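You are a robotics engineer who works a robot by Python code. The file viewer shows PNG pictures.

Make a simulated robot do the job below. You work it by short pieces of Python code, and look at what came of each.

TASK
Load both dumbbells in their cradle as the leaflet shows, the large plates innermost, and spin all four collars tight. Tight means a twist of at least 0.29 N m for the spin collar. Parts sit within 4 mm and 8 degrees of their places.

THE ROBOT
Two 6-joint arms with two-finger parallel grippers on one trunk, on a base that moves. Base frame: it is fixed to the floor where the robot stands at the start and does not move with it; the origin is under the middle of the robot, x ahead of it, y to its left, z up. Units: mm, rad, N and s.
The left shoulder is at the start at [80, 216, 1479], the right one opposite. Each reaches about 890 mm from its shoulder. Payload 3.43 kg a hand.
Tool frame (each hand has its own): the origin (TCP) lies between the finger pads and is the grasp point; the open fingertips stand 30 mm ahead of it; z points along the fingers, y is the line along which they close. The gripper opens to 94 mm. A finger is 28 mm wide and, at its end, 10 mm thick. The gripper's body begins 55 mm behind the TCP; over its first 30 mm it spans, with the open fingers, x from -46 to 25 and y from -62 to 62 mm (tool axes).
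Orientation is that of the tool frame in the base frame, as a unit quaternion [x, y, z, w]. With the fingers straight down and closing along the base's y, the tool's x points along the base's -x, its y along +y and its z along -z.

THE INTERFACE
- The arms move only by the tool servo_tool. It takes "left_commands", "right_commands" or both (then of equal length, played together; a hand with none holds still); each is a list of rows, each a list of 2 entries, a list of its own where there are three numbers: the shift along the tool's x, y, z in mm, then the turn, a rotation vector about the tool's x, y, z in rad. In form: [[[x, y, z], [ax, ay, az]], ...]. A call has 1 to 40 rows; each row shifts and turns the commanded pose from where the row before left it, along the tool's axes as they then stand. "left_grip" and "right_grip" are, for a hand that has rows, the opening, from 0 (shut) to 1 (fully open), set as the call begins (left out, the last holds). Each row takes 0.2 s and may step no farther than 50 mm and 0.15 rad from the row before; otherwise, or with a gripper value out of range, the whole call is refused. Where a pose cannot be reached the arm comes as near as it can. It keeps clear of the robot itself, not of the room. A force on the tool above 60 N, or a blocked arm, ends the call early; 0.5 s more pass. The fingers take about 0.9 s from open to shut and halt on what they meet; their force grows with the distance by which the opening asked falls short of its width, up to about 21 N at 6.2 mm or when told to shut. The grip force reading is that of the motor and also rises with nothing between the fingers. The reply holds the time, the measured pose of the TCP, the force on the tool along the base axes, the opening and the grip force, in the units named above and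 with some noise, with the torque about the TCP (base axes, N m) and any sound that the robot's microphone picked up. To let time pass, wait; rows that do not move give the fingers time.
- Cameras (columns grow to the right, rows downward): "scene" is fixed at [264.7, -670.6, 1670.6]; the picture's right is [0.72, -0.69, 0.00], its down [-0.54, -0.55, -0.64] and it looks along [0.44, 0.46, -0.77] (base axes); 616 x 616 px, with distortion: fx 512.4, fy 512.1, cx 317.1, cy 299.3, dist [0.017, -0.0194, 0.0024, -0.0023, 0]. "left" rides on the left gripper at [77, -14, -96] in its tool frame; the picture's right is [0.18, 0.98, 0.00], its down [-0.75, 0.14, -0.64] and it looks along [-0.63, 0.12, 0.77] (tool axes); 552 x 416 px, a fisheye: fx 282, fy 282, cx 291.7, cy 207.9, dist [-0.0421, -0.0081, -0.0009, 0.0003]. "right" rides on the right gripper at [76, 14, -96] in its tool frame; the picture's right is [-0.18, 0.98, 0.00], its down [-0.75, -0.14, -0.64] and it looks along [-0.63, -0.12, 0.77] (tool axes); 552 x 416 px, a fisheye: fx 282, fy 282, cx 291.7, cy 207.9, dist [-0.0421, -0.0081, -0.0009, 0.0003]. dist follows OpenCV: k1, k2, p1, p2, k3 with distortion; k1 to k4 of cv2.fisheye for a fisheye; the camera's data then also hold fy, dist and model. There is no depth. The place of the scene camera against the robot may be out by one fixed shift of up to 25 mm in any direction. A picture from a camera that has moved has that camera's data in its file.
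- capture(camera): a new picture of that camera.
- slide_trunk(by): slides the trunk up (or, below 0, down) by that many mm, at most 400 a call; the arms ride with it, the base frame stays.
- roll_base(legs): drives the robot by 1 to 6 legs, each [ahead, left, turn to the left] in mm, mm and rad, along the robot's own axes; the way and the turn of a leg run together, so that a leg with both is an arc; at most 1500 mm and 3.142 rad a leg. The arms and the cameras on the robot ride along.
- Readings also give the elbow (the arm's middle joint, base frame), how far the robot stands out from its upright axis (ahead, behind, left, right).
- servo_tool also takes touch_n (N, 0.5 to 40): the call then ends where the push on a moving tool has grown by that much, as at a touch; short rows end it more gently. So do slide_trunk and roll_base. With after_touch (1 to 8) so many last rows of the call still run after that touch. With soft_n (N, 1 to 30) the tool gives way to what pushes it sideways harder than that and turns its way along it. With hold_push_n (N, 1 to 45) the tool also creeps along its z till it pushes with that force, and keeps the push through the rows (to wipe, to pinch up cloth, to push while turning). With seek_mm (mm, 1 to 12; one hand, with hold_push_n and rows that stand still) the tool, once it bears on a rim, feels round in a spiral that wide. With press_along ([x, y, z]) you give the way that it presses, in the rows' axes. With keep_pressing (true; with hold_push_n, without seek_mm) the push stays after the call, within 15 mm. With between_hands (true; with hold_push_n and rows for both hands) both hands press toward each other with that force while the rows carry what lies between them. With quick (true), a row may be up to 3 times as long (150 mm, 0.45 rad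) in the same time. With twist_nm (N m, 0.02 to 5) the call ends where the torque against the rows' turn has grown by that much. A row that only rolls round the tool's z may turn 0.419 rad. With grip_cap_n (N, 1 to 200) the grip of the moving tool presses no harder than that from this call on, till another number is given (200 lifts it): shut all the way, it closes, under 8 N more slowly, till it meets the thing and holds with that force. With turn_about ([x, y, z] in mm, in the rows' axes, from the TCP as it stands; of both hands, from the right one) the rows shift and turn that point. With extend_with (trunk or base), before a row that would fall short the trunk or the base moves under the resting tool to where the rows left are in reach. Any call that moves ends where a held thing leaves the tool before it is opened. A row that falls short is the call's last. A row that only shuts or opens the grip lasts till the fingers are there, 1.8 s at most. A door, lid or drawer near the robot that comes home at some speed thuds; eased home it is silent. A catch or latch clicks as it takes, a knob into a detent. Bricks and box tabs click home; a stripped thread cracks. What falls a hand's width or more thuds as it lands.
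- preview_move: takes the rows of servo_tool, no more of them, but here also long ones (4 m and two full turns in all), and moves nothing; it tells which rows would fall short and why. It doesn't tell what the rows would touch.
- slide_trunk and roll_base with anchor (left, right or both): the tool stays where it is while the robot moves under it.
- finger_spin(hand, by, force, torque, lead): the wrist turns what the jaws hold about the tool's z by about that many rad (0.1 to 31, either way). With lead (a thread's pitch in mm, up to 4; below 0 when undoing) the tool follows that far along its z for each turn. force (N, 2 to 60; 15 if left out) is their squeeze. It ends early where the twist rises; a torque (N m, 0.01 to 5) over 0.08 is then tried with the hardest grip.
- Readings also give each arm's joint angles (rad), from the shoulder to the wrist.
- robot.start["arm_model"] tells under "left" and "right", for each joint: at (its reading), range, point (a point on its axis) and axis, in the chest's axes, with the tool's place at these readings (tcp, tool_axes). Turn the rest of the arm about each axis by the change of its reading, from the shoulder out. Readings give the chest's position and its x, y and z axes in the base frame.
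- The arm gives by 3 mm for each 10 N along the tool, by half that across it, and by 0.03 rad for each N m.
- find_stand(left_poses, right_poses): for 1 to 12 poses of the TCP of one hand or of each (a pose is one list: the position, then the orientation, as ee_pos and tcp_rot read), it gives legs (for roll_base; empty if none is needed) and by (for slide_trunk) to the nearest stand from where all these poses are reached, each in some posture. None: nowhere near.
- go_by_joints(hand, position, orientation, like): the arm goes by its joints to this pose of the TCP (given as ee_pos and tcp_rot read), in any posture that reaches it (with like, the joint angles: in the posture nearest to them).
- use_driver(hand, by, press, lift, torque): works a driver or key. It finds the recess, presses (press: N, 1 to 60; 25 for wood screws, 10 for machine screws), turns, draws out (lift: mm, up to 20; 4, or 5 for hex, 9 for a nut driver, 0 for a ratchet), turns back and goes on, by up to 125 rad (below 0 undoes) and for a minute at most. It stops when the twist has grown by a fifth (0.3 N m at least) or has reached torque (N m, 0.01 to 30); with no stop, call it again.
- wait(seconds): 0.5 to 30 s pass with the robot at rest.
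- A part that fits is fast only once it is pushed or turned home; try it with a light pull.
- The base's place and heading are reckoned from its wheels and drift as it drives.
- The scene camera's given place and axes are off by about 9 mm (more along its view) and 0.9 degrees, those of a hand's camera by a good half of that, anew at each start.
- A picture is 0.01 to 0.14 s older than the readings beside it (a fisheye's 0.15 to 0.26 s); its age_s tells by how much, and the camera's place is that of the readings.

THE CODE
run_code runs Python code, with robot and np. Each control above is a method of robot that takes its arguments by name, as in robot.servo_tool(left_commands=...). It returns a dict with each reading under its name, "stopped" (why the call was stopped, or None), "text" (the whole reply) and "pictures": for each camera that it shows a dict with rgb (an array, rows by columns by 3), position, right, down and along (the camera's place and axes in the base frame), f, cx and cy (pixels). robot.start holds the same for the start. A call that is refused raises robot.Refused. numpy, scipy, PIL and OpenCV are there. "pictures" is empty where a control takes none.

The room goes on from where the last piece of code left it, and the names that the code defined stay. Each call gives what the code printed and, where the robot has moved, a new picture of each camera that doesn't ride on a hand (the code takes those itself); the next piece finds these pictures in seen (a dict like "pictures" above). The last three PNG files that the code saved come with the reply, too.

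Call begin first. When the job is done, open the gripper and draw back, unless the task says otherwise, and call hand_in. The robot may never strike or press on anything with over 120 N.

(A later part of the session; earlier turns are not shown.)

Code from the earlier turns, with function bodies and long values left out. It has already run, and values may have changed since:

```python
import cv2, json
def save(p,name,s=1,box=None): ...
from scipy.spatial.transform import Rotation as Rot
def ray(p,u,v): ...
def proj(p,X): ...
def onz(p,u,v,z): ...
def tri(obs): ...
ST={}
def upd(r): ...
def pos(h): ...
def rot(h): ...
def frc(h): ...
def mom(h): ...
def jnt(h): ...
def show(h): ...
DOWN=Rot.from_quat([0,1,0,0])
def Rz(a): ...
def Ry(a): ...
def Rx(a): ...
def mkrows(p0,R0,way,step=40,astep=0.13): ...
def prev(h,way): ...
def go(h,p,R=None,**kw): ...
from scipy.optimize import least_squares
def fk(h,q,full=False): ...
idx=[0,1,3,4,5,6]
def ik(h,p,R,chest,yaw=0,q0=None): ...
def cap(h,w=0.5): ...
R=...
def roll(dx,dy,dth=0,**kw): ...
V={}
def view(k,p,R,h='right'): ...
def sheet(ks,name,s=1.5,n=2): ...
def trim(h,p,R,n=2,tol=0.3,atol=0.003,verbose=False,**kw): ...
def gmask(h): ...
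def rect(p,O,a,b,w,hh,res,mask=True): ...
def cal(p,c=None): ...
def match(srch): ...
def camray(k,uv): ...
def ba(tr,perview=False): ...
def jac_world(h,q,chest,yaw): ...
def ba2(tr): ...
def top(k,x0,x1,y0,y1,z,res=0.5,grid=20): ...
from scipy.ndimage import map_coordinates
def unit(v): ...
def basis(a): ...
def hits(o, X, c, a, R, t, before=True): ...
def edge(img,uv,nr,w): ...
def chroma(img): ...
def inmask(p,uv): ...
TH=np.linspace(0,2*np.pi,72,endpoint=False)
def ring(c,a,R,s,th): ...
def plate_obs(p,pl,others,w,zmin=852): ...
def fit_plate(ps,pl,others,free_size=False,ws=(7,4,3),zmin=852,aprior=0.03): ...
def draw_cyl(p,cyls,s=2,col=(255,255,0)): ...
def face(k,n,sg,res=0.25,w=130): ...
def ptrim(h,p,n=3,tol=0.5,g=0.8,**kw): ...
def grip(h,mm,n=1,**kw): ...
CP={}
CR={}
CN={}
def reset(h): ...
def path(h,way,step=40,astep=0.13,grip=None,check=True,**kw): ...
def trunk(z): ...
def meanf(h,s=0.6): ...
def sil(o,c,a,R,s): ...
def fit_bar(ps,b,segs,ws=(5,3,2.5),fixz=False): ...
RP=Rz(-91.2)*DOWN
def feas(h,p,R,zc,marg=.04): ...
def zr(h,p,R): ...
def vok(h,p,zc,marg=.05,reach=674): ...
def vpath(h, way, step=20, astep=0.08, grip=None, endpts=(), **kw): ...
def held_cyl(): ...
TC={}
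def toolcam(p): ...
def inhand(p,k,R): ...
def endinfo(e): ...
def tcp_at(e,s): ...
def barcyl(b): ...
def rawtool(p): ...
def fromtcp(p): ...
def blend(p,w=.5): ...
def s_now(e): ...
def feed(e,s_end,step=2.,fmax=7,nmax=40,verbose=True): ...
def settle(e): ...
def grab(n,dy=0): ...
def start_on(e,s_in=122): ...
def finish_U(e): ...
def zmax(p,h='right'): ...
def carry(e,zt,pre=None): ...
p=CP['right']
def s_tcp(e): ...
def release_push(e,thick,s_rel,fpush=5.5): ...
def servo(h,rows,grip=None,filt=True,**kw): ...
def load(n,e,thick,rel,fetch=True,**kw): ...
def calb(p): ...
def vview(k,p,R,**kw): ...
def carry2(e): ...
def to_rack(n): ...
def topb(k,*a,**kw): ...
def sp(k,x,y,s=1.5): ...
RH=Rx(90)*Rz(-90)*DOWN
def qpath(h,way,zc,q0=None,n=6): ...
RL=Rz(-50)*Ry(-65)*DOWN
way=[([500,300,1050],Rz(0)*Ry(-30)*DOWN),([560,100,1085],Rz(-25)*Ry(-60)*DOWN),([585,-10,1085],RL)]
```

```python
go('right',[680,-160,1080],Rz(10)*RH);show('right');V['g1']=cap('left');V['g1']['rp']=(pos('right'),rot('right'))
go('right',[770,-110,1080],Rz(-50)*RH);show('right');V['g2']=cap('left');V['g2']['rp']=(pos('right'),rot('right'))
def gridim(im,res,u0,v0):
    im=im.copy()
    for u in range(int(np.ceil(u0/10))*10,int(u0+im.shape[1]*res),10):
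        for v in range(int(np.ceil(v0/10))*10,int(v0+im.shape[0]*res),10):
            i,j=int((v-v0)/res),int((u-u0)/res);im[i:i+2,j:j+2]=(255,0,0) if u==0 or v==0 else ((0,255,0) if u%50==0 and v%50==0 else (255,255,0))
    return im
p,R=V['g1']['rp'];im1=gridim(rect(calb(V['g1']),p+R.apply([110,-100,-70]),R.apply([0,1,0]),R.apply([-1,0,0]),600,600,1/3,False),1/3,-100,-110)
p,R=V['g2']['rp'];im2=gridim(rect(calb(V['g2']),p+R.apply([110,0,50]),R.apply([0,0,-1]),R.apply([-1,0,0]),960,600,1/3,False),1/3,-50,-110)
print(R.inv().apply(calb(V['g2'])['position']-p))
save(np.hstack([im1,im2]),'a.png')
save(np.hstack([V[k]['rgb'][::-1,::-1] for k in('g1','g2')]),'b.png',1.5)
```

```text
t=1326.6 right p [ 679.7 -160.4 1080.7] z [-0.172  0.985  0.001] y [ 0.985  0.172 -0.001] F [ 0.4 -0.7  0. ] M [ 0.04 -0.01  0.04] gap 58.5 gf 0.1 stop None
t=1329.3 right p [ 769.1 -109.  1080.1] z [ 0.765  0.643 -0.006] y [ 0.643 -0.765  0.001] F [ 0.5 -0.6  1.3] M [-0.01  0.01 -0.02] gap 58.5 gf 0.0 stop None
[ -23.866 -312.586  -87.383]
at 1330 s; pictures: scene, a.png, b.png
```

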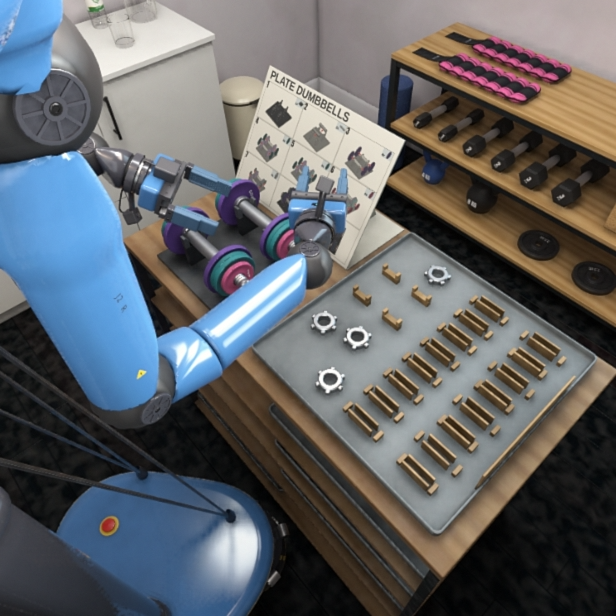

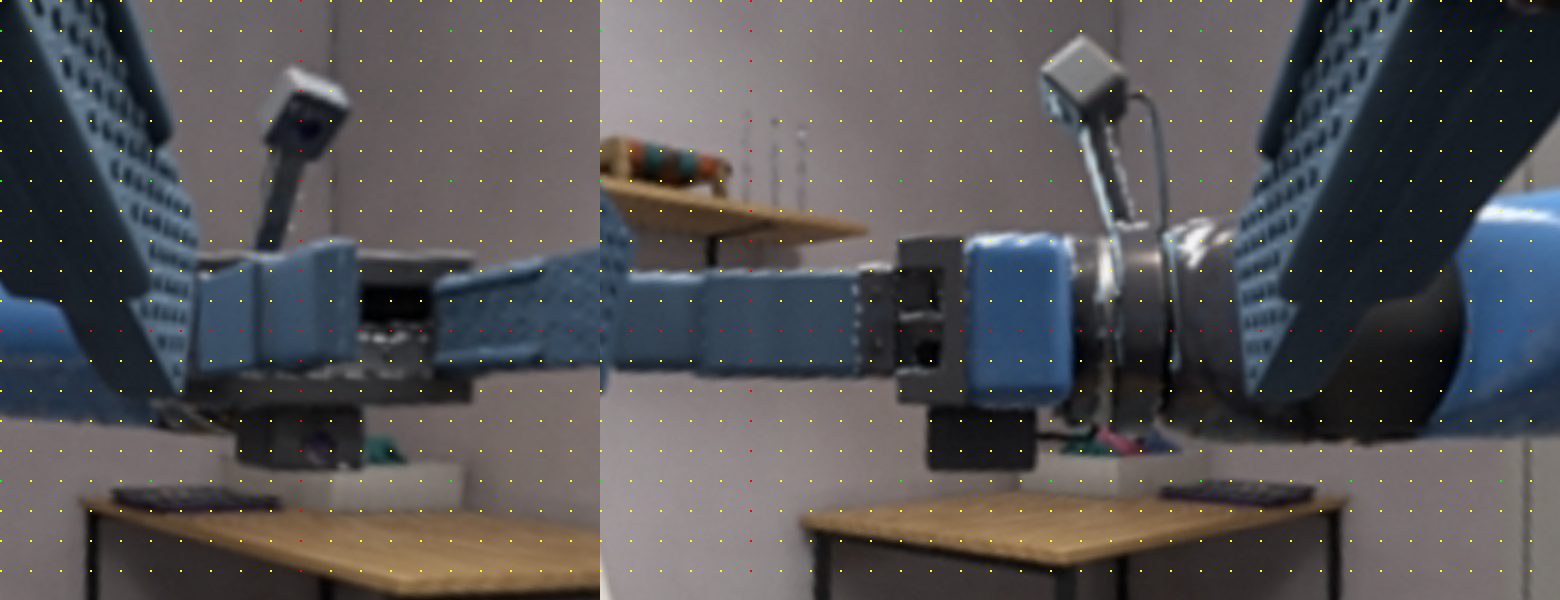

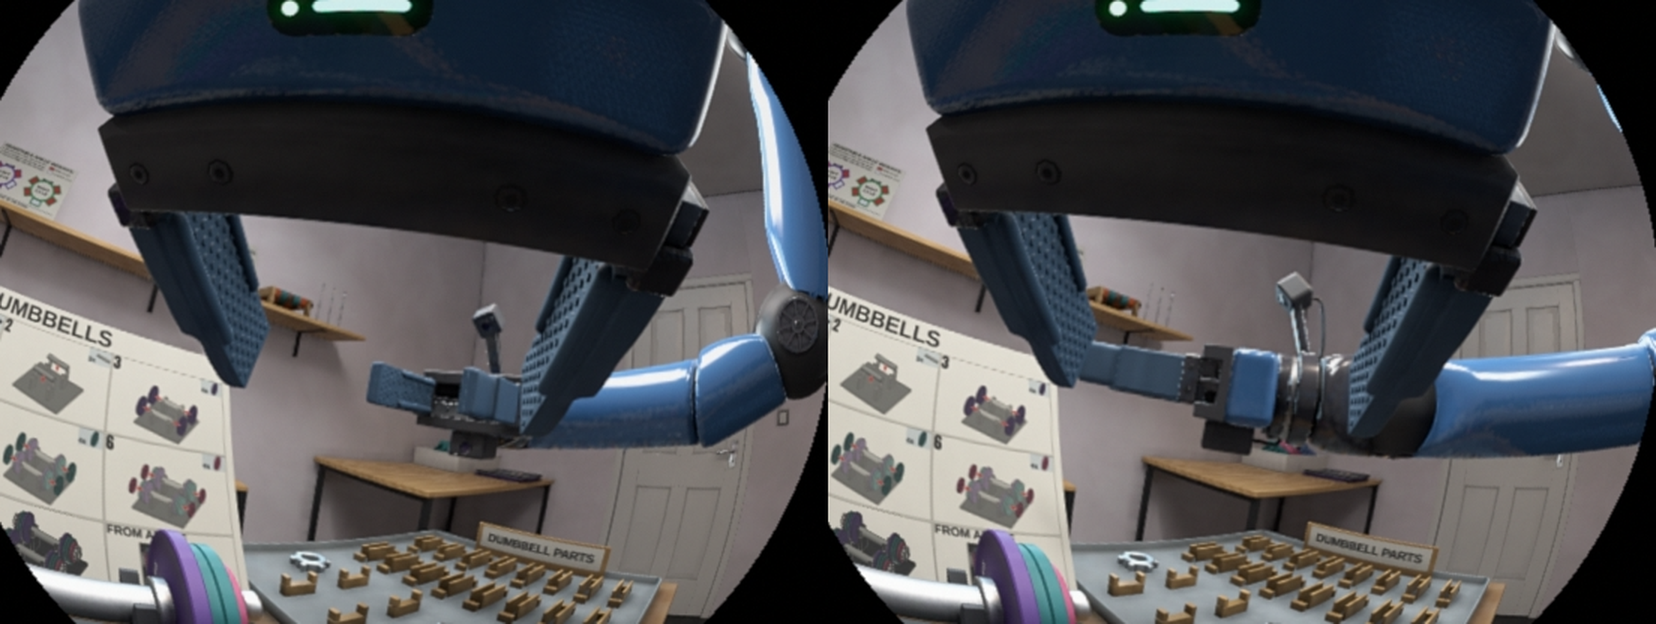

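```python
path('left',[([560,100,1085],Rz(-25)*Ry(-60)*DOWN),([500,300,1060],Rz(0)*Ry(-30)*DOWN),([380,450,1050],Rz(30)*Ry(-15)*DOWN)],step=30,astep=.12)
path('right',[([700,-150,1080],RH),([760,-220,1010],RP)],step=25,astep=.1)
def fit_collar(p,c0,nrm,ex,verbose=True,show_=None):
    # p: calibrated camera; plane through c0 with normal nrm; ex: zero of the lobe angle
    ey=np.cross(nrm,ex);g=cv2.cvtColor(p['rgb'],cv2.COLOR_RGB2GRAY).astype(float);c=np.array(c0,float);Rr=[13.5]
    th=np.linspace(0,2*np.pi,90,endpoint=False);U=np.cos(th)[:,None]*ex+np.sin(th)[:,None]*ey
    def samp(X):
        uv=proj(p,X.reshape(-1,3));return map_coordinates(g,[uv[:,1],uv[:,0]],order=1,mode='nearest').reshape(X.shape[:-1])
    best=None
    for dx in np.arange(-6,6.1,1):
        for dy in np.arange(-6,6.1,1):
            cc=c+dx*ex+dy*ey;sc=np.mean(np.abs(samp(cc+15*U)-samp(cc+12*U)))
            if best is None or sc>best[0]: best=(sc,cc)
    c=best[1]
    for it in range(3):
        rs=np.arange(10.5,16.6,.1);P=samp(c+rs[None,:,None]*U[:,None,:]);gr=np.abs(P[:,8:]-P[:,:-8]);r=rs[4:-4][gr.argmax(1)];w=gr.max(1)
        s=least_squares(lambda x:(r-x[2]-x[0]*np.cos(th)-x[1]*np.sin(th))*np.clip(w/40,0,1),[0,0,13.5],loss='cauchy',f_scale=.3);c=c+s.x[0]*ex+s.x[1]*ey
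    th2=np.radians(np.arange(360));U2=np.cos(th2)[:,None]*ex+np.sin(th2)[:,None]*ey;v=samp(c+25*U2);ang=np.degrees(np.angle(np.sum(v*np.exp(6j*th2))))/6
    if verbose: print('collar',c,'R %.2f'%s.x[2],'lobes %.1f'%ang,'res %.2f'%np.median(np.abs(s.fun)))
    if show_:
        im=rect(p,c-40*ex+40*ey,ex,-ey,400,400,.2,False)
        for t in TH: im[int(200-s.x[2]*5*np.sin(t)),int(200+s.x[2]*5*np.cos(t))]=(255,0,0)
        for k in range(6): t=np.radians(ang+60*k);cv2.circle(im,(int(200+125*np.cos(t)),int(200-125*np.sin(t))),2,(255,0,0),-1)
        save(im,show_,1.5)
    return c,ang
X_,Y_,Z_=np.eye(3)
RCo=Rz(2)*DOWN
vpath('right',[([850,-282,990],DOWN),([944,-282,960],RCo),([944,-282,905],RCo)],step=25,astep=.12,grip=66/94,endpts=[[944,-282,855]]);show('right')
V['c5']=cap('right');c4,an=fit_collar(calb(V['c5']),[944,-282,839],Z_,X_,show_='b.png');save(V['c5'],'a.png',1.5)
```

```text
t=1348.8 right p [ 944.9 -283.7  905. ] z [ 0.004 -0.002 -1.   ] y [-0.032  0.999 -0.002] F [ 0.5  0.  -0.3] M [ 0.01  0.   -0.02] gap 66.6 gf 0.1 stop None
collar [ 944.821 -281.553  839.   ] R 13.10 lobes 3.2 res 0.21
at 1349 s; pictures: scene, b.png, a.png
```

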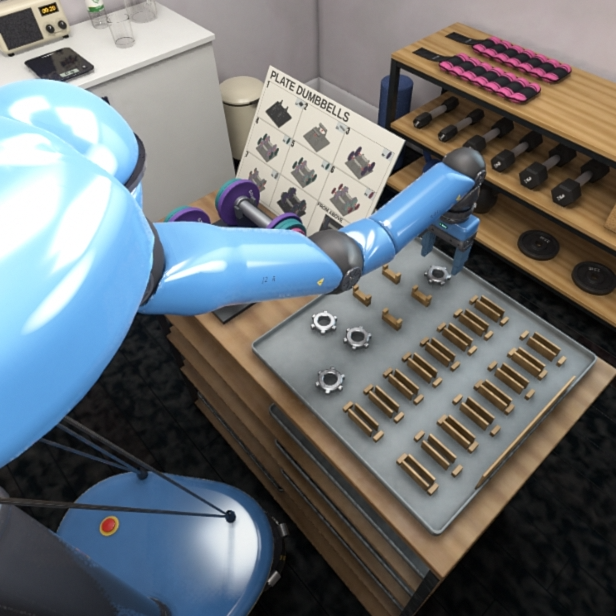

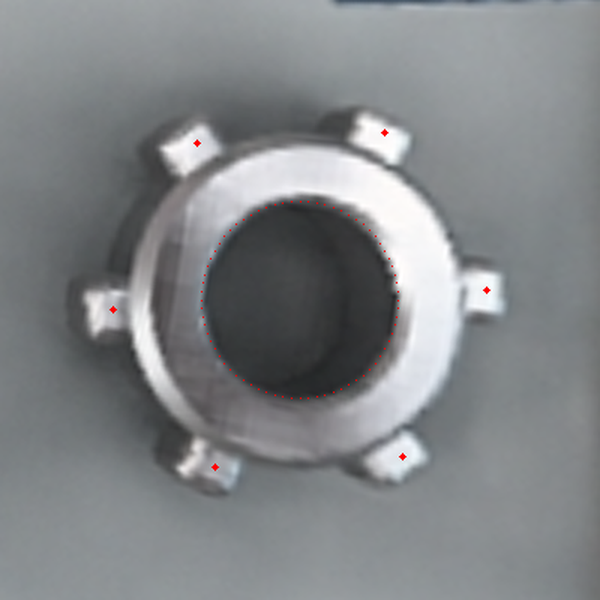

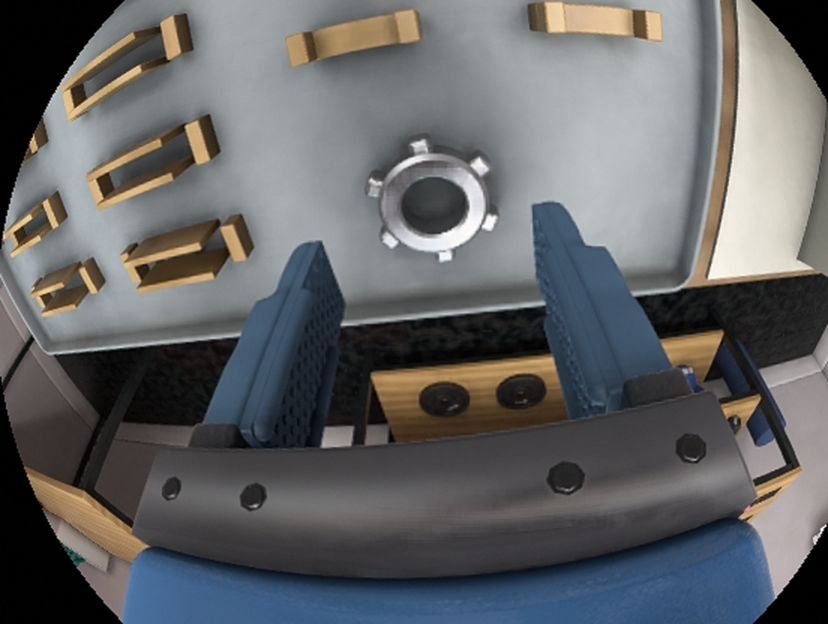

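```python
def pick_collar(h,c,R):
    CN[h]=2
    for z in(880,874,868): go(h,[c[0],c[1],z],R,step=8,check=False)
    V['cpre']=cap(h);print('tool-frame',end=' ')
    r=go(h,[c[0],c[1],848],R,step=1.5,touch_n=3,filt=False);zf=pos(h)[2];print('floor at TCP z',zf,meanf(h))
    CP[h]=np.array([c[0],c[1],zf])
    go(h,CP[h]+[0,0,2.2],R,check=False,filt=False);print(meanf(h),pos(h))
    grip(h,0);show(h);print(meanf(h))
    assert 47<ST[h+'_finger_gap']<57
    go(h,CP[h]+[0,0,40],R,step=8);print(meanf(h),ST[h+'_finger_gap'])
    V['cin']=cap(h)
for h in('left','right'):
    L_=[]
    for k in V:
        if V[k].get('h')==h:
            p=calb(V[k]);Ri=p['tR'].inv();L_.append([Ri.apply(p['position']-p['tp'])]+[Ri.apply(p[j]) for j in('right','down','along')])
    m=np.mean(L_,0);TC[h]=dict(TC[h],position=m[0],right=m[1],down=m[2],along=m[3]);print(h,m[0])
pick_collar('right',c4,Rz(3)*DOWN)
for z in(17,18,19): cc,an=fit_collar(toolcam(V['cin']),[0,0,z],-Z_,X_,show_='b.png')
save(V['cin'],'a.png',2)
```

```text
left [ 73.179 -11.428 -95.365]
right [ 71.057  15.647 -89.065]
tool-frame STOPPED stopped in row 12 (right hand): the force on the tool changed by as much as was asked; the commanded pose now lies on the row's line, as far along as the tool got
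floor at TCP z 854.9 [-0.02  0.5   0.47]
[-0.03  0.2   0.06] [ 943.7 -283.   857. ]
t=1358.8 right p [ 942.8 -283.1  858.6] z [-0.004  0.002 -1.   ] y [-0.056  0.998  0.002] F [-0.4 -0.1  1. ] M [ 0.   -0.02  0.01] gap 53.3 gf 21.0 stop None
[ 0.2  -0.24 -0.47]
[-0.14  0.1  -1.44] 53.3
collar [-1.614  0.78  17.   ] R 14.44 lobes -0.8 res 0.11
collar [-2.296  0.641 18.   ] R 14.57 lobes -0.6 res 0.12
collar [-2.986  0.492 19.   ] R 14.71 lobes -0.3 res 0.11
at 1362 s; pictures: scene, b.png, a.png
```

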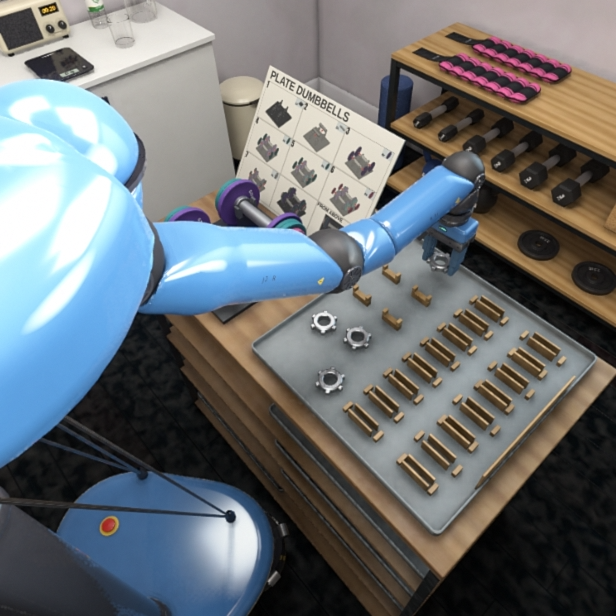

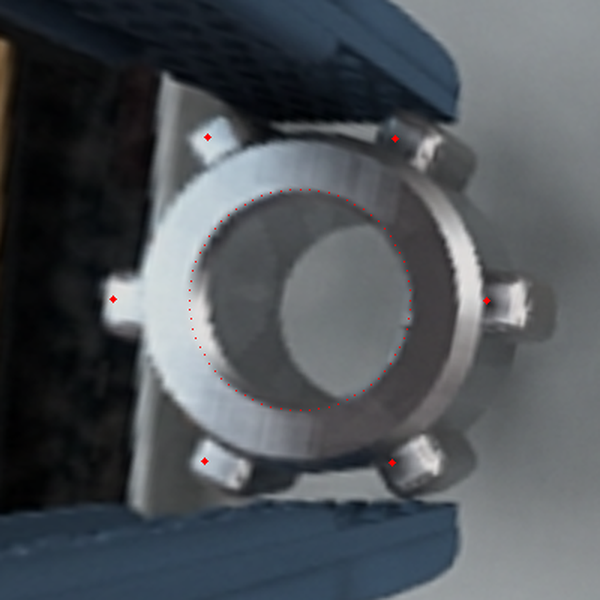

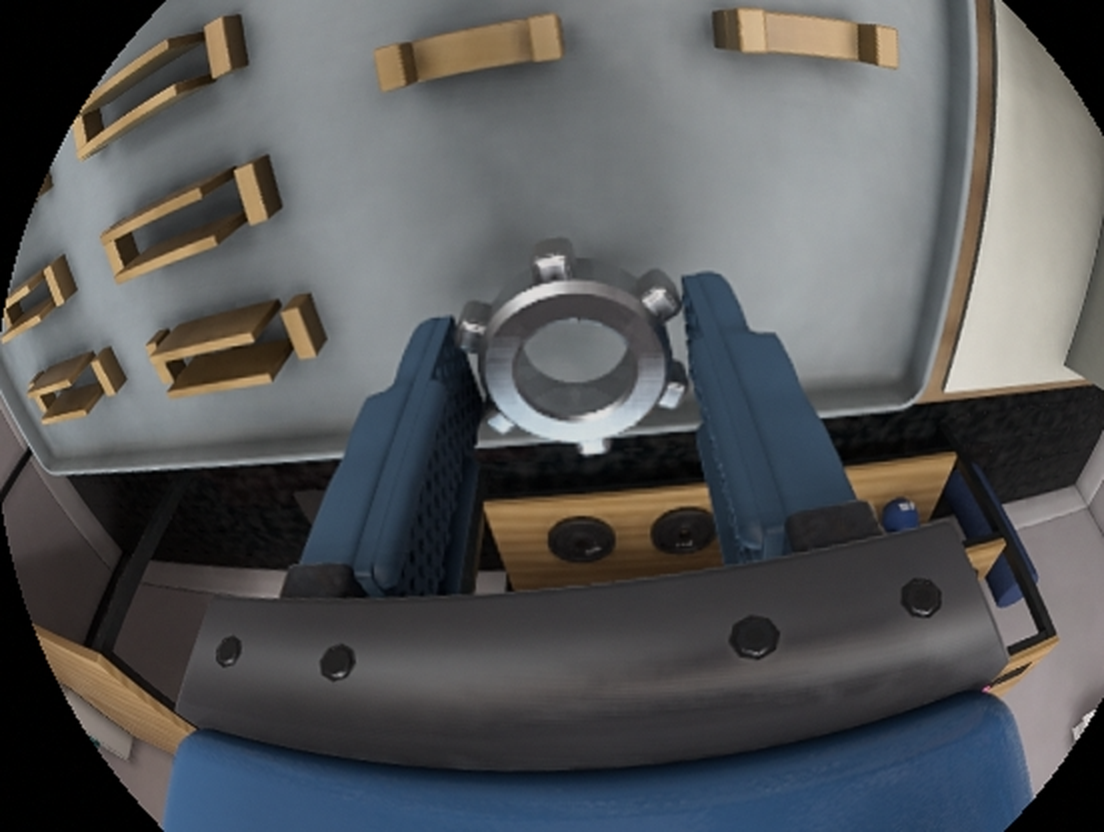

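```python
CO={'off':np.array([-1.9,0.4,0.]),'zin':32.5,'cor':np.zeros(3)}
def Rbar(e,phi):
    c,a,_=endinfo(e);z=-a;x=np.array([0,0,1.]);y=np.cross(z,x)
    return Rot.from_matrix(np.c_[x,y,z])*Rz(phi)
def cpose(e,s,phi):
    c,a,_=endinfo(e);R=Rbar(e,phi);return c+a*(s+CO['zin'])-R.apply(CO['off'])+CO['cor'],R
def cs(h,e):
    c,a,_=endinfo(e);X=pos(h)+rot(h).apply(CO['off']+[0,0,CO['zin']]);d=X-c;s=d@a
    ph=np.degrees((Rbar(e,0).inv()*rot(h)).as_rotvec()[2]);return round(float(s),1),(d-s*a)[[0,2]].round(1),round(float(ph),1)
def anchor(h,z):
    r=upd(robot.slide_trunk(by=float(z-ST['chest position'][2]),anchor=h));assert not r['stopped'],r['stopped']
    reset('left');reset('right')
vpath('right',[([944,-282,980],None),([860,-240,995],RP)],step=20,astep=.1)
anchor('right',1430)
e='F-';p,R=cpose(e,152,0);print(p)
way=[([800,-170,1000],Rx(45)*RP),([p[0],p[1]-5,990],R)]
path('right',way,step=20,astep=.08);show('right');print(ST['right_elbow'])
go('right',p+[0,0,35],R,step=10,touch_n=4);go('right',p,R,step=5,touch_n=4);show('right');print(cs('right',e))
V['y']=cap('right');save(V['y'],'a.png',2)
cc,an=fit_collar(toolcam(V['y']),[-2,0,17.5],-Z_,X_)
```

```text
[ 733.926 -119.251  903.9  ]
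t=1375.4 right p [ 735.4 -124.5  989.1] z [0.022 1.    0.002] y [ 1.    -0.022 -0.   ] F [-0.7 -0.1 -2. ] M [-0.03  0.    0.03] gap 53.3 gf 20.9 stop None
[425.0, -289.7, 1080.0]
t=1379.7 right p [ 734.  -120.4  904.1] z [0.022 1.    0.002] y [ 1.    -0.022 -0.   ] F [ 0.3  0.2 -1.7] M [-0.05  0.01 -0.01] gap 53.3 gf 21.3 stop None
(153.1, array([0.1, 0.3]), 0.0)
collar [ 3.227  6.001 17.5  ] R 13.54 lobes 0.5 res 0.45
at 1380 s; pictures: scene, a.png
```

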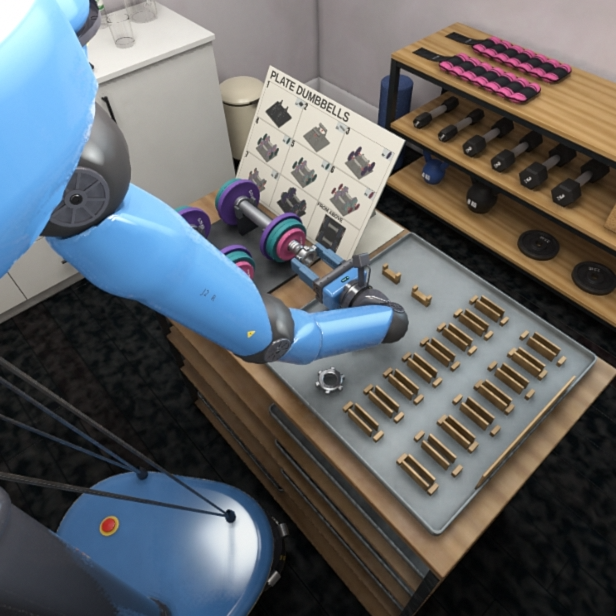

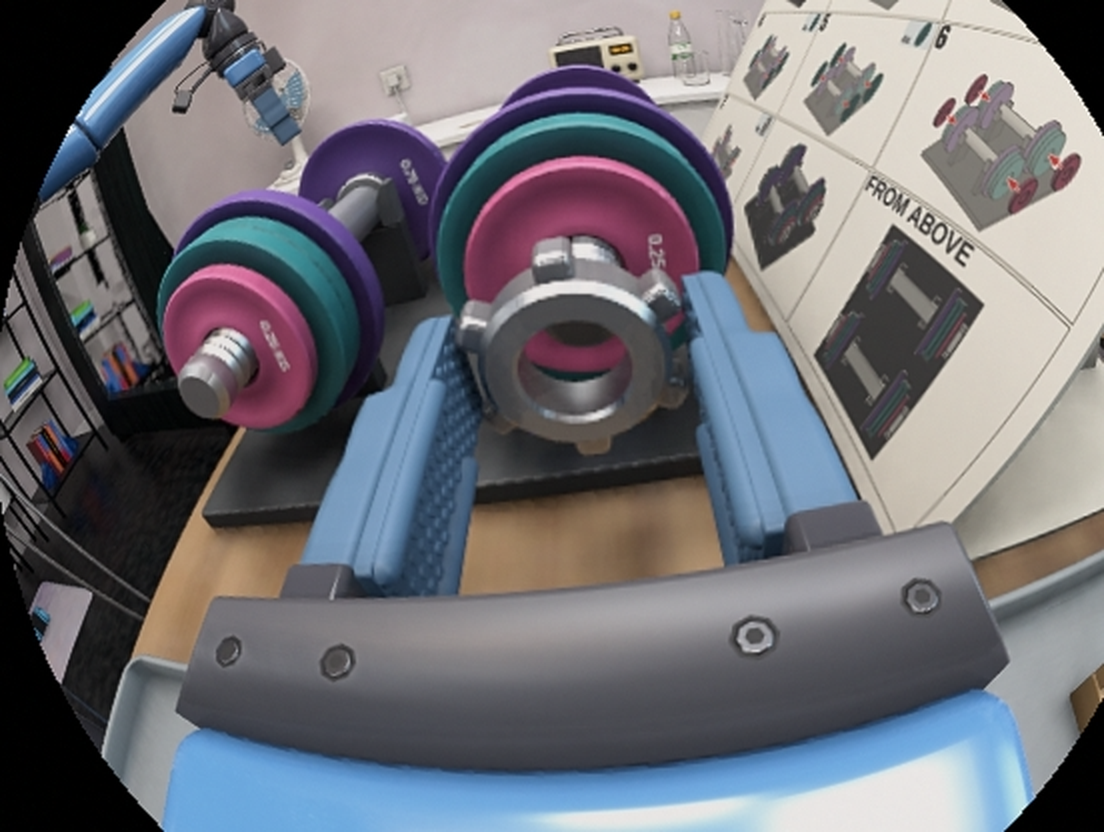

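```python
def fit_circle(p,c0,R0,img=None,arc=(-100,100),free=True,w=4):
    # tool frame; circle in a plane of constant z; angle 0 = tool +x
    c=np.array(c0,float);th=np.radians(np.arange(arc[0],arc[1],3.));U=np.c_[np.cos(th),np.sin(th),0*th];R=R0
    f=p['rgb'].astype(float);im=(f[...,0]-f[...,1])/(f.sum(2)+30)*400 if img is None else img
    for ww in(w,2,1.5):
        rs=R+np.arange(-ww,ww+.01,.1);X=c+rs[None,:,None]*U[:,None,:];uv=proj(p,X.reshape(-1,3));P=map_coordinates(im,[uv[:,1],uv[:,0]],order=1).reshape(len(th),-1)
        gr=P[:,:-10]-P[:,10:];r=rs[5:-5][gr.argmax(1)];wt=np.clip(gr.max(1)/30,0,1)
        s=least_squares(lambda x:np.r_[(r-x[2]-x[0]*np.cos(th)-x[1]*np.sin(th))*wt,(x[2]-R0)*(.01 if free else 30)],[0,0,R],loss='cauchy',f_scale=.3);c[:2]+=s.x[:2];R=s.x[2]
    return c,R,np.median(np.abs(s.fun))
tc=toolcam(V['y']);zp=32.5+153.1-113.9
for dz in(0,1,3): print(fit_circle(tc,[-3,0,zp+dz],36.5))
im=gridim(rect(tc,np.array([60,-60,zp]),Y_,-X_,600,600,.2,False),.2,-60,-60)
ze=32.5+153.1-139
im2=gridim(rect(tc,np.array([60,-60,ze]),Y_,-X_,600,600,.2,False),.2,-60,-60)
save(np.hstack([im,im2]),'a.png',1.3)
```

```text
(array([-0.366,  2.588, 71.7  ]), np.float64(37.201053904313504), np.float64(0.18947725582879707))
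(array([-0.805,  2.483, 72.7  ]), np.float64(37.4401813342417), np.float64(0.18756487698575264))
(array([-1.672,  2.344, 74.7  ]), np.float64(37.875231013561134), np.float64(0.18724244129272966))
at 1380 s; pictures: a.png
```

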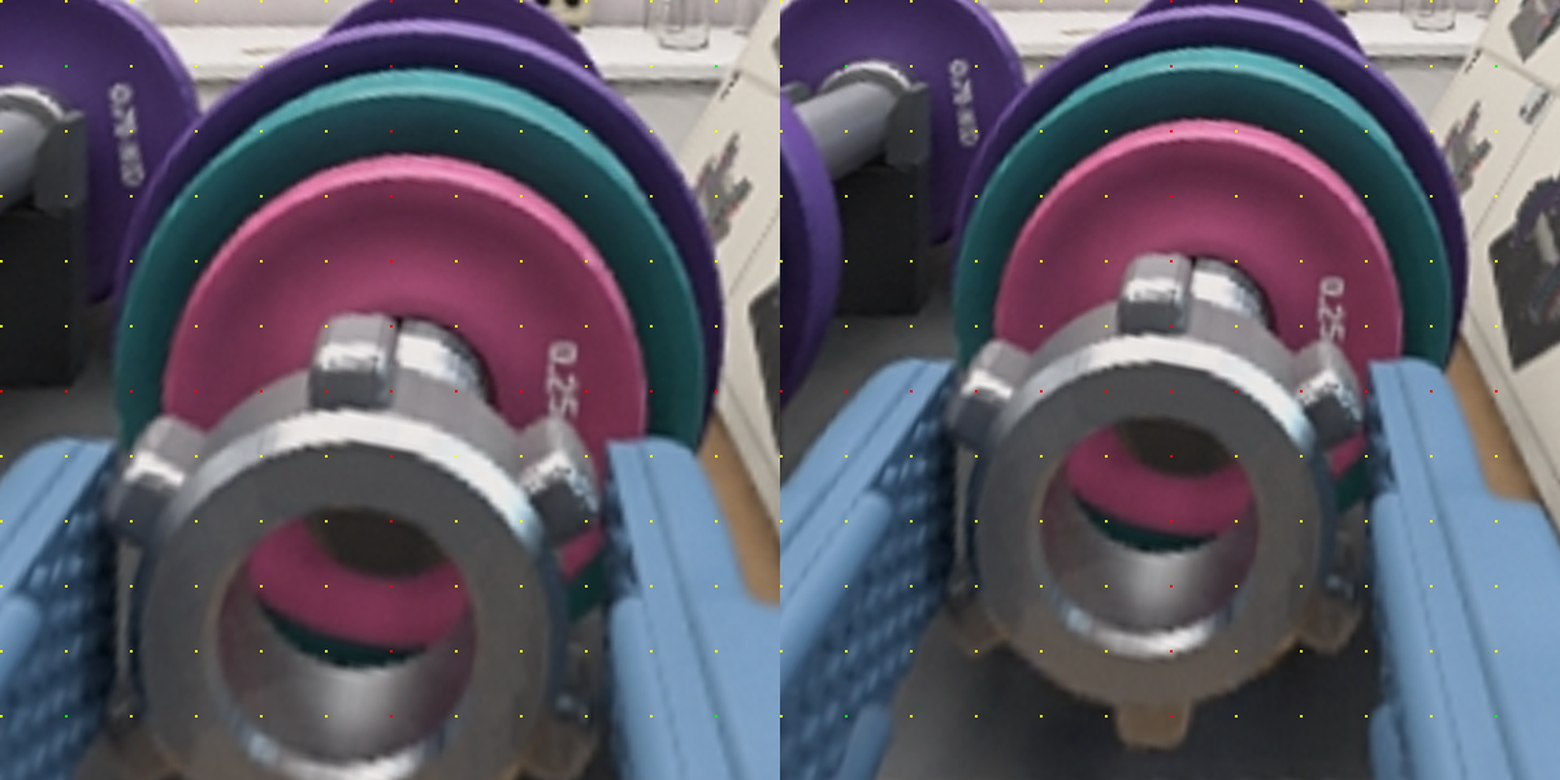

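```python
CO['cor']=np.array([1.4,0,0.]);WC=1.35
def cfeed(h,e,s_end,phi,step=1.5,fmax=5,nmax=30):
    c,a,_=endinfo(e)
    for i in range(nmax):
        f=meanf(h,0.6)+[0,0,WC];fa=f@a;fl=f-fa*a;s=cs(h,e)
        print(s,'Fa %.1f'%fa,fl[[0,2]].round(1),mom(h))
        if s[0]<=s_end: return True
        if fa>fmax: return False
        d=np.clip(fl*0.3,-1,1)*(np.abs(fl)>.6);CO['cor']=CO['cor']+d
        go(h,CP[h]+d-a*(step if fa<1.5 else step/2),Rbar(e,phi),check=False,filt=False)
    return False
CN['right']=2
for s in(149,147,145): go('right',*cpose(e,s,0),check=False)
print(cfeed('right',e,118,0),CO['cor'])
V['y2']=cap('right');save(V['y2'],'a.png',3,(170,20,430,260))
```

```text
(146.0, array([ 0.7, -0.1]), 0.0) Fa -0.1 [ 0.  -0.1] [-0.04  0.   -0.01]
(143.7, array([ 1.2, -0.7]), 0.0) Fa 0.2 [-0.  -0.2] [-0.06  0.   -0.03]
(141.3, array([ 1.8, -0.2]), 0.0) Fa -0.3 [ 0.1 -0.3] [-0.02  0.01  0.04]
(141.1, array([ 1.1, -1.2]), 0.0) Fa 0.3 [0.2 0.2] [-0.03 -0.02  0.03]
(138.4, array([ 0.5, -1.4]), 0.0) Fa 0.0 [-1.3 -2. ] [-0.1  -0.01  0.05]
(138.7, array([ 1.3, -1.3]), 0.1) Fa 1.2 [-1.5 -1.1] [-0.02 -0.02  0.03]
(138.7, array([ 1.3, -1.3]), -0.1) Fa 4.0 [-0.1  0.3] [-0.04  0.02  0.04]
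(138.6, array([ 1.3, -1.3]), -0.1) Fa 6.3 [-1.6  0.6] [-0.05  0.05  0.04]
False [ 0.562  0.    -0.915]
at 1391 s; pictures: scene, a.png
```

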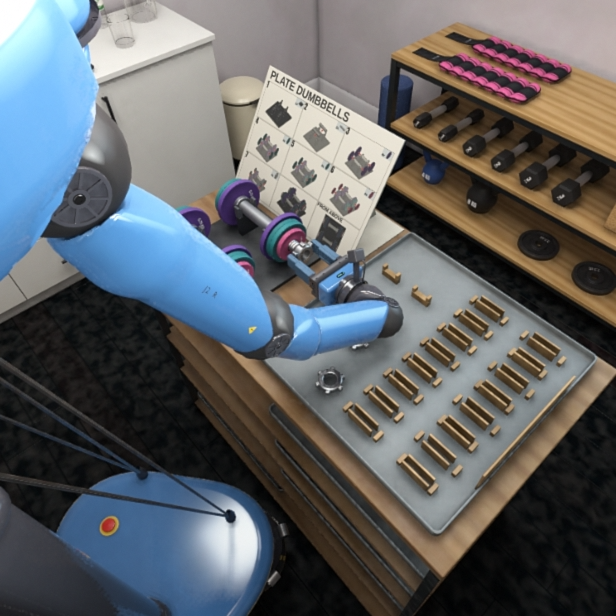

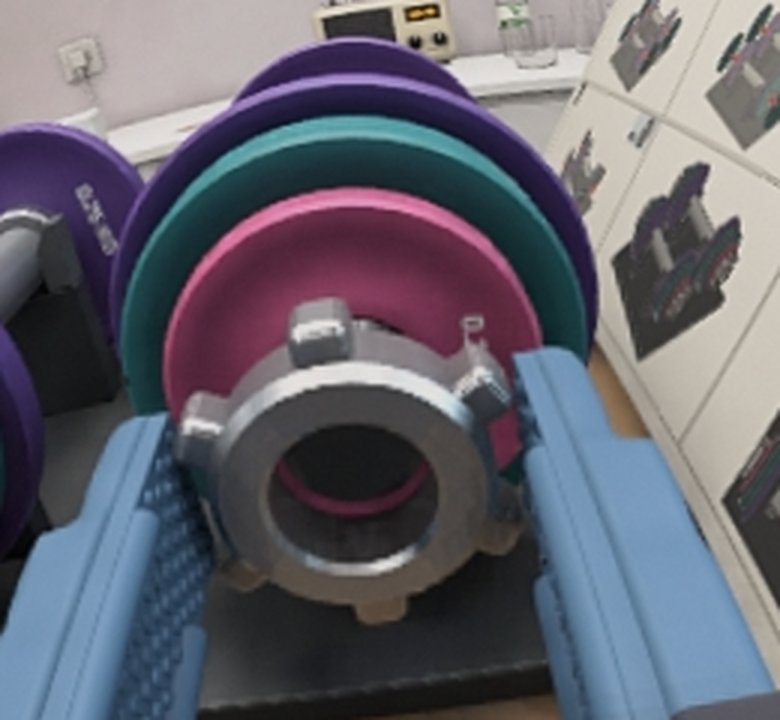

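```python
def croll(h,e,phi1,adv=0.,stepdeg=7.5,**kw):
    # roll about the collar's axis from the commanded pose
    ph0=np.degrees((Rbar(e,0).inv()*CR[h]).as_rotvec()[2]);c,a,_=endinfo(e);X=CP[h]+CR[h].apply(CO['off']);n=int(max(1,np.ceil(abs(phi1-ph0)/stepdeg)))
    way=[]
    for i in range(1,n+1):
        R=Rbar(e,ph0+(phi1-ph0)*i/n);way.append((X-a*adv*i/n-R.apply(CO['off']),R))
    r=servo(h,mkrows(CP[h],CR[h],way,40,.149),filt=False,**kw)
    if r['stopped']:print('STOP',r['stopped'])
    return r
def cstat(h,e,t=''):
    c,a,_=endinfo(e);ms=[];fs=[]
    for i in range(2): fs.append(meanf(h,.5));ms.append(mom(h))
    f=np.mean(fs,0);m=np.mean(ms,0);print(t,cs(h,e),'Fa %.1f'%(f@a),(f-(f@a)*a)[[0,2]].round(1),'twist %.3f'%(m@a),'gap',ST[h+'_finger_gap']);return f,m@a
c,a,_=endinfo(e)
go('right',CP['right']+a*.5,Rbar(e,0),check=False,filt=False);cstat('right',e)
for ph in(-15,-30,-45,-30,-15,0,14):
    croll('right',e,ph,twist_nm=.2);cstat('right',e)
V['y3']=cap('right');save(V['y3'],'a.png',3,(170,20,430,260))
```

```text
(138.6, array([ 1.2, -1.3]), -0.2) Fa 4.9 [-0.3 -1. ] twist -0.014 gap 53.3
STOP stopped in row 2 (right hand): the torque grew by the amount asked; the commanded pose is now the measured one
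 (137.4, array([ 1.5, -1.5]), -5.9) Fa 1.5 [ 2.3 -3.1] twist -0.045 gap 53.3
STOP stopped in row 4 (right hand): the torque grew by the amount asked; the commanded pose is now the measured one
 (137.0, array([ 2.2, -1.1]), -22.6) Fa -0.3 [ 3.2 -2.7] twist -0.036 gap 53.3
STOP stopped in row 2 (right hand): the torque grew by the amount asked; the commanded pose is now the measured one
 (136.9, array([ 2.3, -0.9]), -26.5) Fa -1.4 [ 1.8 -3.2] twist 0.043 gap 53.3
 (136.9, array([ 2.6, -0.8]), -29.8) Fa 0.7 [-1.2 -3.7] twist 0.030 gap 53.3
 (137.4, array([ 1.8, -2.6]), -15.1) Fa 0.0 [ 2.8 -2.2] twist 0.038 gap 53.3
 (137.2, array([ 1.1, -2.7]), -0.1) Fa -1.4 [ 1.6 -2.4] twist 0.034 gap 53.3
 (137.0, array([ 0.7, -2.7]), 14.3) Fa -1.5 [ 1.1 -2.2] twist -0.019 gap 53.3
at 1406 s; pictures: scene, a.png
```

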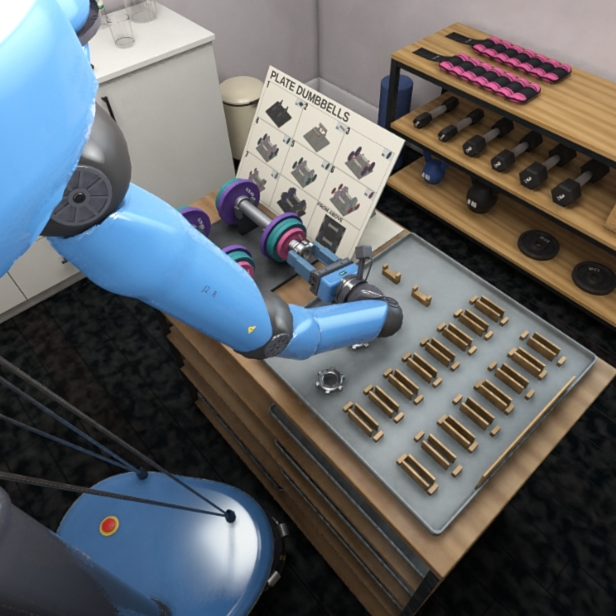

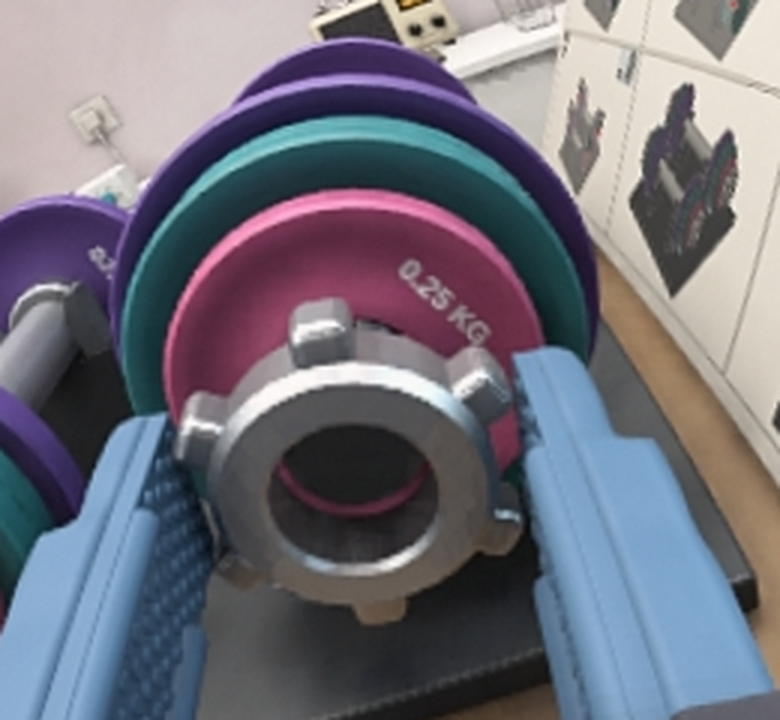

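```python
def relax(h,e,n=3,fa0=0.):
    c,a,_=endinfo(e)
    for i in range(n):
        f=meanf(h,.6)+[0,0,WC*.5];fa=f@a;fl=f-fa*a
        if np.linalg.norm(fl)<1.2 and abs(fa-fa0)<1.2: break
        go(h,CP[h]+np.clip(fl*.25,-1.2,1.2)+a*np.clip((fa-fa0)*.25,-1,1),None,check=False,filt=False)
relax('right',e);cstat('right',e)
for i in range(3):
    go('right',CP['right']+a*.8,None,check=False,filt=False);f,_=cstat('right',e,'pull')
    if f@a<-4:break
relax('right',e,4);cstat('right',e)
```

```text
(137.0, array([ 0.9, -2.7]), 14.3) Fa -0.0 [-0.6  1.7] twist -0.063 gap 53.3
pull (137.0, array([ 0.8, -2.7]), 14.2) Fa -1.3 [1.2 2.4] twist -0.023 gap 53.3
pull (137.0, array([ 0.6, -2.7]), 14.1) Fa -4.3 [2.  2.6] twist 0.016 gap 53.3
 (137.1, array([ 0.9, -2.7]), 14.2) Fa 1.7 [ 1.1 -2.2] twist -0.044 gap 53.3
at 1418 s; pictures: scene
```

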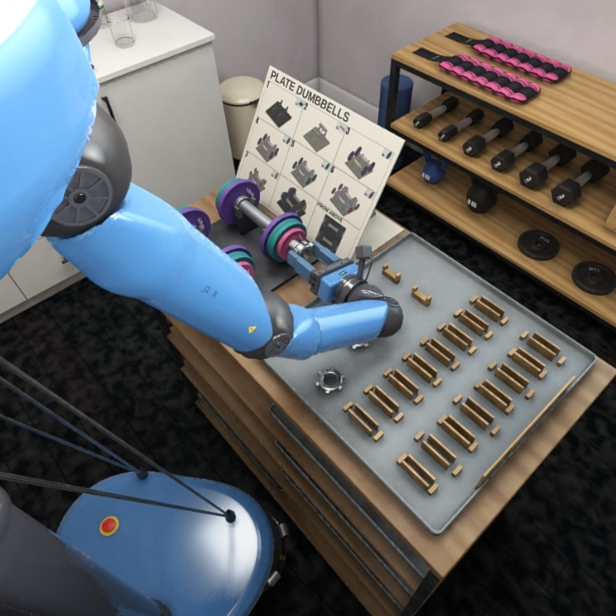

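```python
AX={}
def apose(e,phi):
    c,a,_=endinfo(e);return c+a*(AX['s']+32.5)+AX['lat'],Rbar(e,phi)
def stroke(h,e,p0,p1,adv,tw=.15,op=66):
    c,a,_=endinfo(e)
    grip(h,op)
    p,R=apose(e,p0);r=go(h,p,R,astep=.14,check=False,filt=False)
    assert not r['stopped']
    grip(h,0);f0=meanf(h,.5);g0=ST[h+'_finger_gap'];m0=mom(h)@a
    r=croll(h,e,p1,adv=adv,twist_nm=tw);stop=r['stopped'];f1=meanf(h,.5);m1=mom(h)@a
    fm=(f0+f1)/2;fl=fm-(fm@a)*a;AX['lat']=AX['lat']+np.clip(fl*.12,-.5,.5)
    AX['s']-=adv
    print(cs(h,e),'s %.1f'%AX['s'],'gap',g0,'F0',f0.round(1),'F1',f1.round(1),'dFa %.1f'%((f1-f0)@a),'tw %.2f %.2f'%(m0,m1),AX['lat'][[0,2]].round(1))
    return stop
V['y4']=cap('right')
grip('right',66);V['y5']=cap('right')
# commanded pose in bar terms
X=CP['right']+CR['right'].apply(CO['off'])-c;print(X@a-32.5,X-(X@a)*a)
AX['s']=137.0;AX['lat']=np.array([1.0,0,-2.0]);CO['off']=np.zeros(3)
for i in range(6):
    if stroke('right',e,-46,14,.7): break
V['y6']=cap('right');save(np.hstack([V[k]['rgb'][20:260,170:430] for k in('y4','y6')]),'a.png',3)
```

```text
135.9809743614795 [ 2.543 -0.053 -1.015]
(136.1, array([0.4, 0.4]), 13.9) s 136.3 gap 53.4 F0 [4.8 0.4 4.4] F1 [ 2.8 -0.6  5.1] dFa 1.1 tw 0.04 0.05 [ 1.5 -1.5]
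(136.2, array([ 1.2, -0.5]), 13.9) s 135.6 gap 53.4 F0 [2.5 0.6 5.6] F1 [1.5 0.2 7.2] dFa 0.4 tw -0.00 -0.00 [ 1.7 -1. ]
(134.8, array([ 1.3, -0. ]), 14.3) s 134.9 gap 53.5 F0 [2.3 0.1 3.5] F1 [4.1 1.9 1.3] dFa -1.8 tw 0.03 0.05 [ 2.1 -0.7]
(133.1, array([ 2. , -0.5]), 14.0) s 134.2 gap 53.5 F0 [2.9 0.2 0.8] F1 [3.2 0.8 2.9] dFa -0.6 tw -0.03 0.04 [ 2.4 -0.5]
(133.1, array([0.7, 0.2]), 14.2) s 133.5 gap 53.2 F0 [2.7 0.1 3.5] F1 [2.1 2.  1. ] dFa -1.9 tw -0.04 -0.01 [ 2.7 -0.2]
(134.2, array([1.4, 0.1]), 14.1) s 132.8 gap 53.5 F0 [2.7 0.1 3.6] F1 [1.  1.2 4.6] dFa -1.0 tw -0.04 0.05 [2.9 0.3]
at 1465 s; pictures: scene, a.png
```

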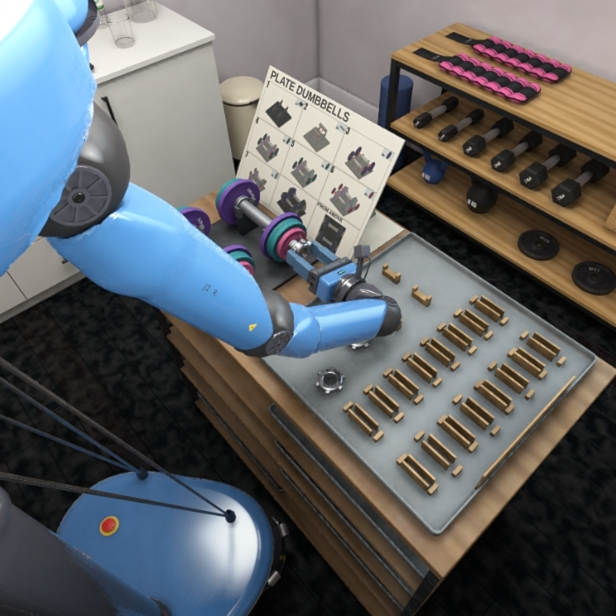

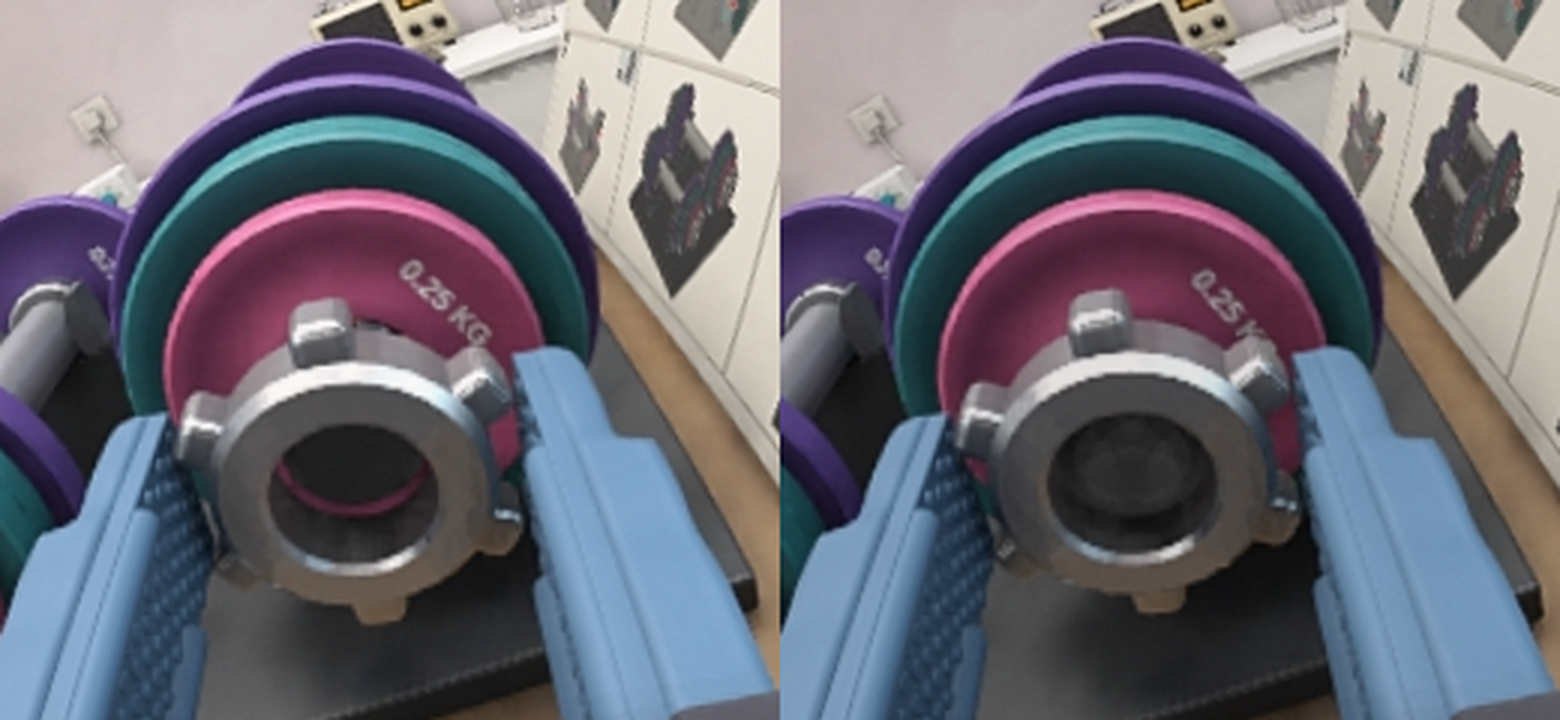

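```python
def collar_rel(p,ref,zref=17.5,cref=(-1.9,0.4)):
    # place of the collar's outer face in the tool frame, by matching with a reference picture
    tc=toolcam(p);tr_=toolcam(ref);th=np.radians(np.arange(0,360,4.));rr=np.arange(12.5,22.6,.5)
    P=np.array([[r*np.cos(t),r*np.sin(t),0] for r in rr for t in th])
    def S(c,cam,g): uv=proj(cam,P+c);return map_coordinates(g,[uv[:,1],uv[:,0]],order=1)
    def gm(im): g=cv2.GaussianBlur(cv2.cvtColor(im,cv2.COLOR_RGB2GRAY).astype(float),(0,0),.8);return np.sqrt(np.hypot(*np.gradient(g)))
    g0=gm(ref['rgb']);g1=gm(p['rgb']);v0=S(np.array([*cref,zref]),tr_,g0);v0=(v0-v0.mean())/v0.std()
    def f(x): v=S(x,tc,g1);return (v-v.mean())/v.std()-v0
    best=min((least_squares(f,[x0,0.3,z0],loss='soft_l1',diff_step=None,x_scale=1,jac='3-point') for x0 in(-2,0,2) for z0 in(15,18,21)),key=lambda s:s.cost)
    return best.x.round(1),round(best.cost/len(P),3)
print(collar_rel(V['y'],V['y4']),collar_rel(V['y6'],V['y4']))
for i in range(6):
    if stroke('right',e,-46,14,1.0): break
V['y7']=cap('right');print(collar_rel(V['y7'],V['y4']))
save(np.hstack([V[k]['rgb'][20:260,170:430] for k in('y6','y7')]),'a.png',3)
```

```text
(array([-1.3,  0.4, 17.3]), np.float64(0.057)) (array([-0.9,  0.4, 19.1]), np.float64(0.029))
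(131.7, array([2.1, 1.2]), 14.1) s 131.8 gap 53.3 F0 [ 3.3 -0.2  1.5] F1 [0.2 0.1 0.6] dFa -0.3 tw 0.01 -0.02 [3.2 0.4]
(130.1, array([ 1.1, -1. ]), 14.0) s 130.8 gap 53.7 F0 [2.  1.1 1.4] F1 [ 2.1 -1.5  2.4] dFa 2.6 tw 0.02 0.00 [3.4 0.6]
(130.6, array([1. , 0.6]), 14.0) s 129.8 gap 53.3 F0 [-1.  -0.6 -0.2] F1 [-0.5  0.2  1.3] dFa -0.8 tw 0.00 -0.03 [3.3 0.7]
(129.3, array([ 2. , -0.6]), 14.0) s 128.8 gap 53.5 F0 [-1.  -0.2 -0.1] F1 [-1.4 -0.3  0.1] dFa 0.1 tw 0.05 0.01 [3.2 0.7]
(127.7, array([ 1.8, -1.6]), 14.1) s 127.8 gap 53.4 F0 [-0.6 -0.4 -0. ] F1 [-3.   0.7 -0.2] dFa -1.1 tw 0.00 0.05 [3.  0.7]
(128.8, array([ 1.8, -0.4]), 14.3) s 126.8 gap 53.4 F0 [ 3.2 -0.3  1.6] F1 [ 1.8 -1.5  3.1] dFa 1.3 tw 0.00 0.03 [3.3 1. ]
(array([-1.3,  0.4, 20.9]), np.float64(0.051))
at 1510 s; pictures: scene, a.png
```

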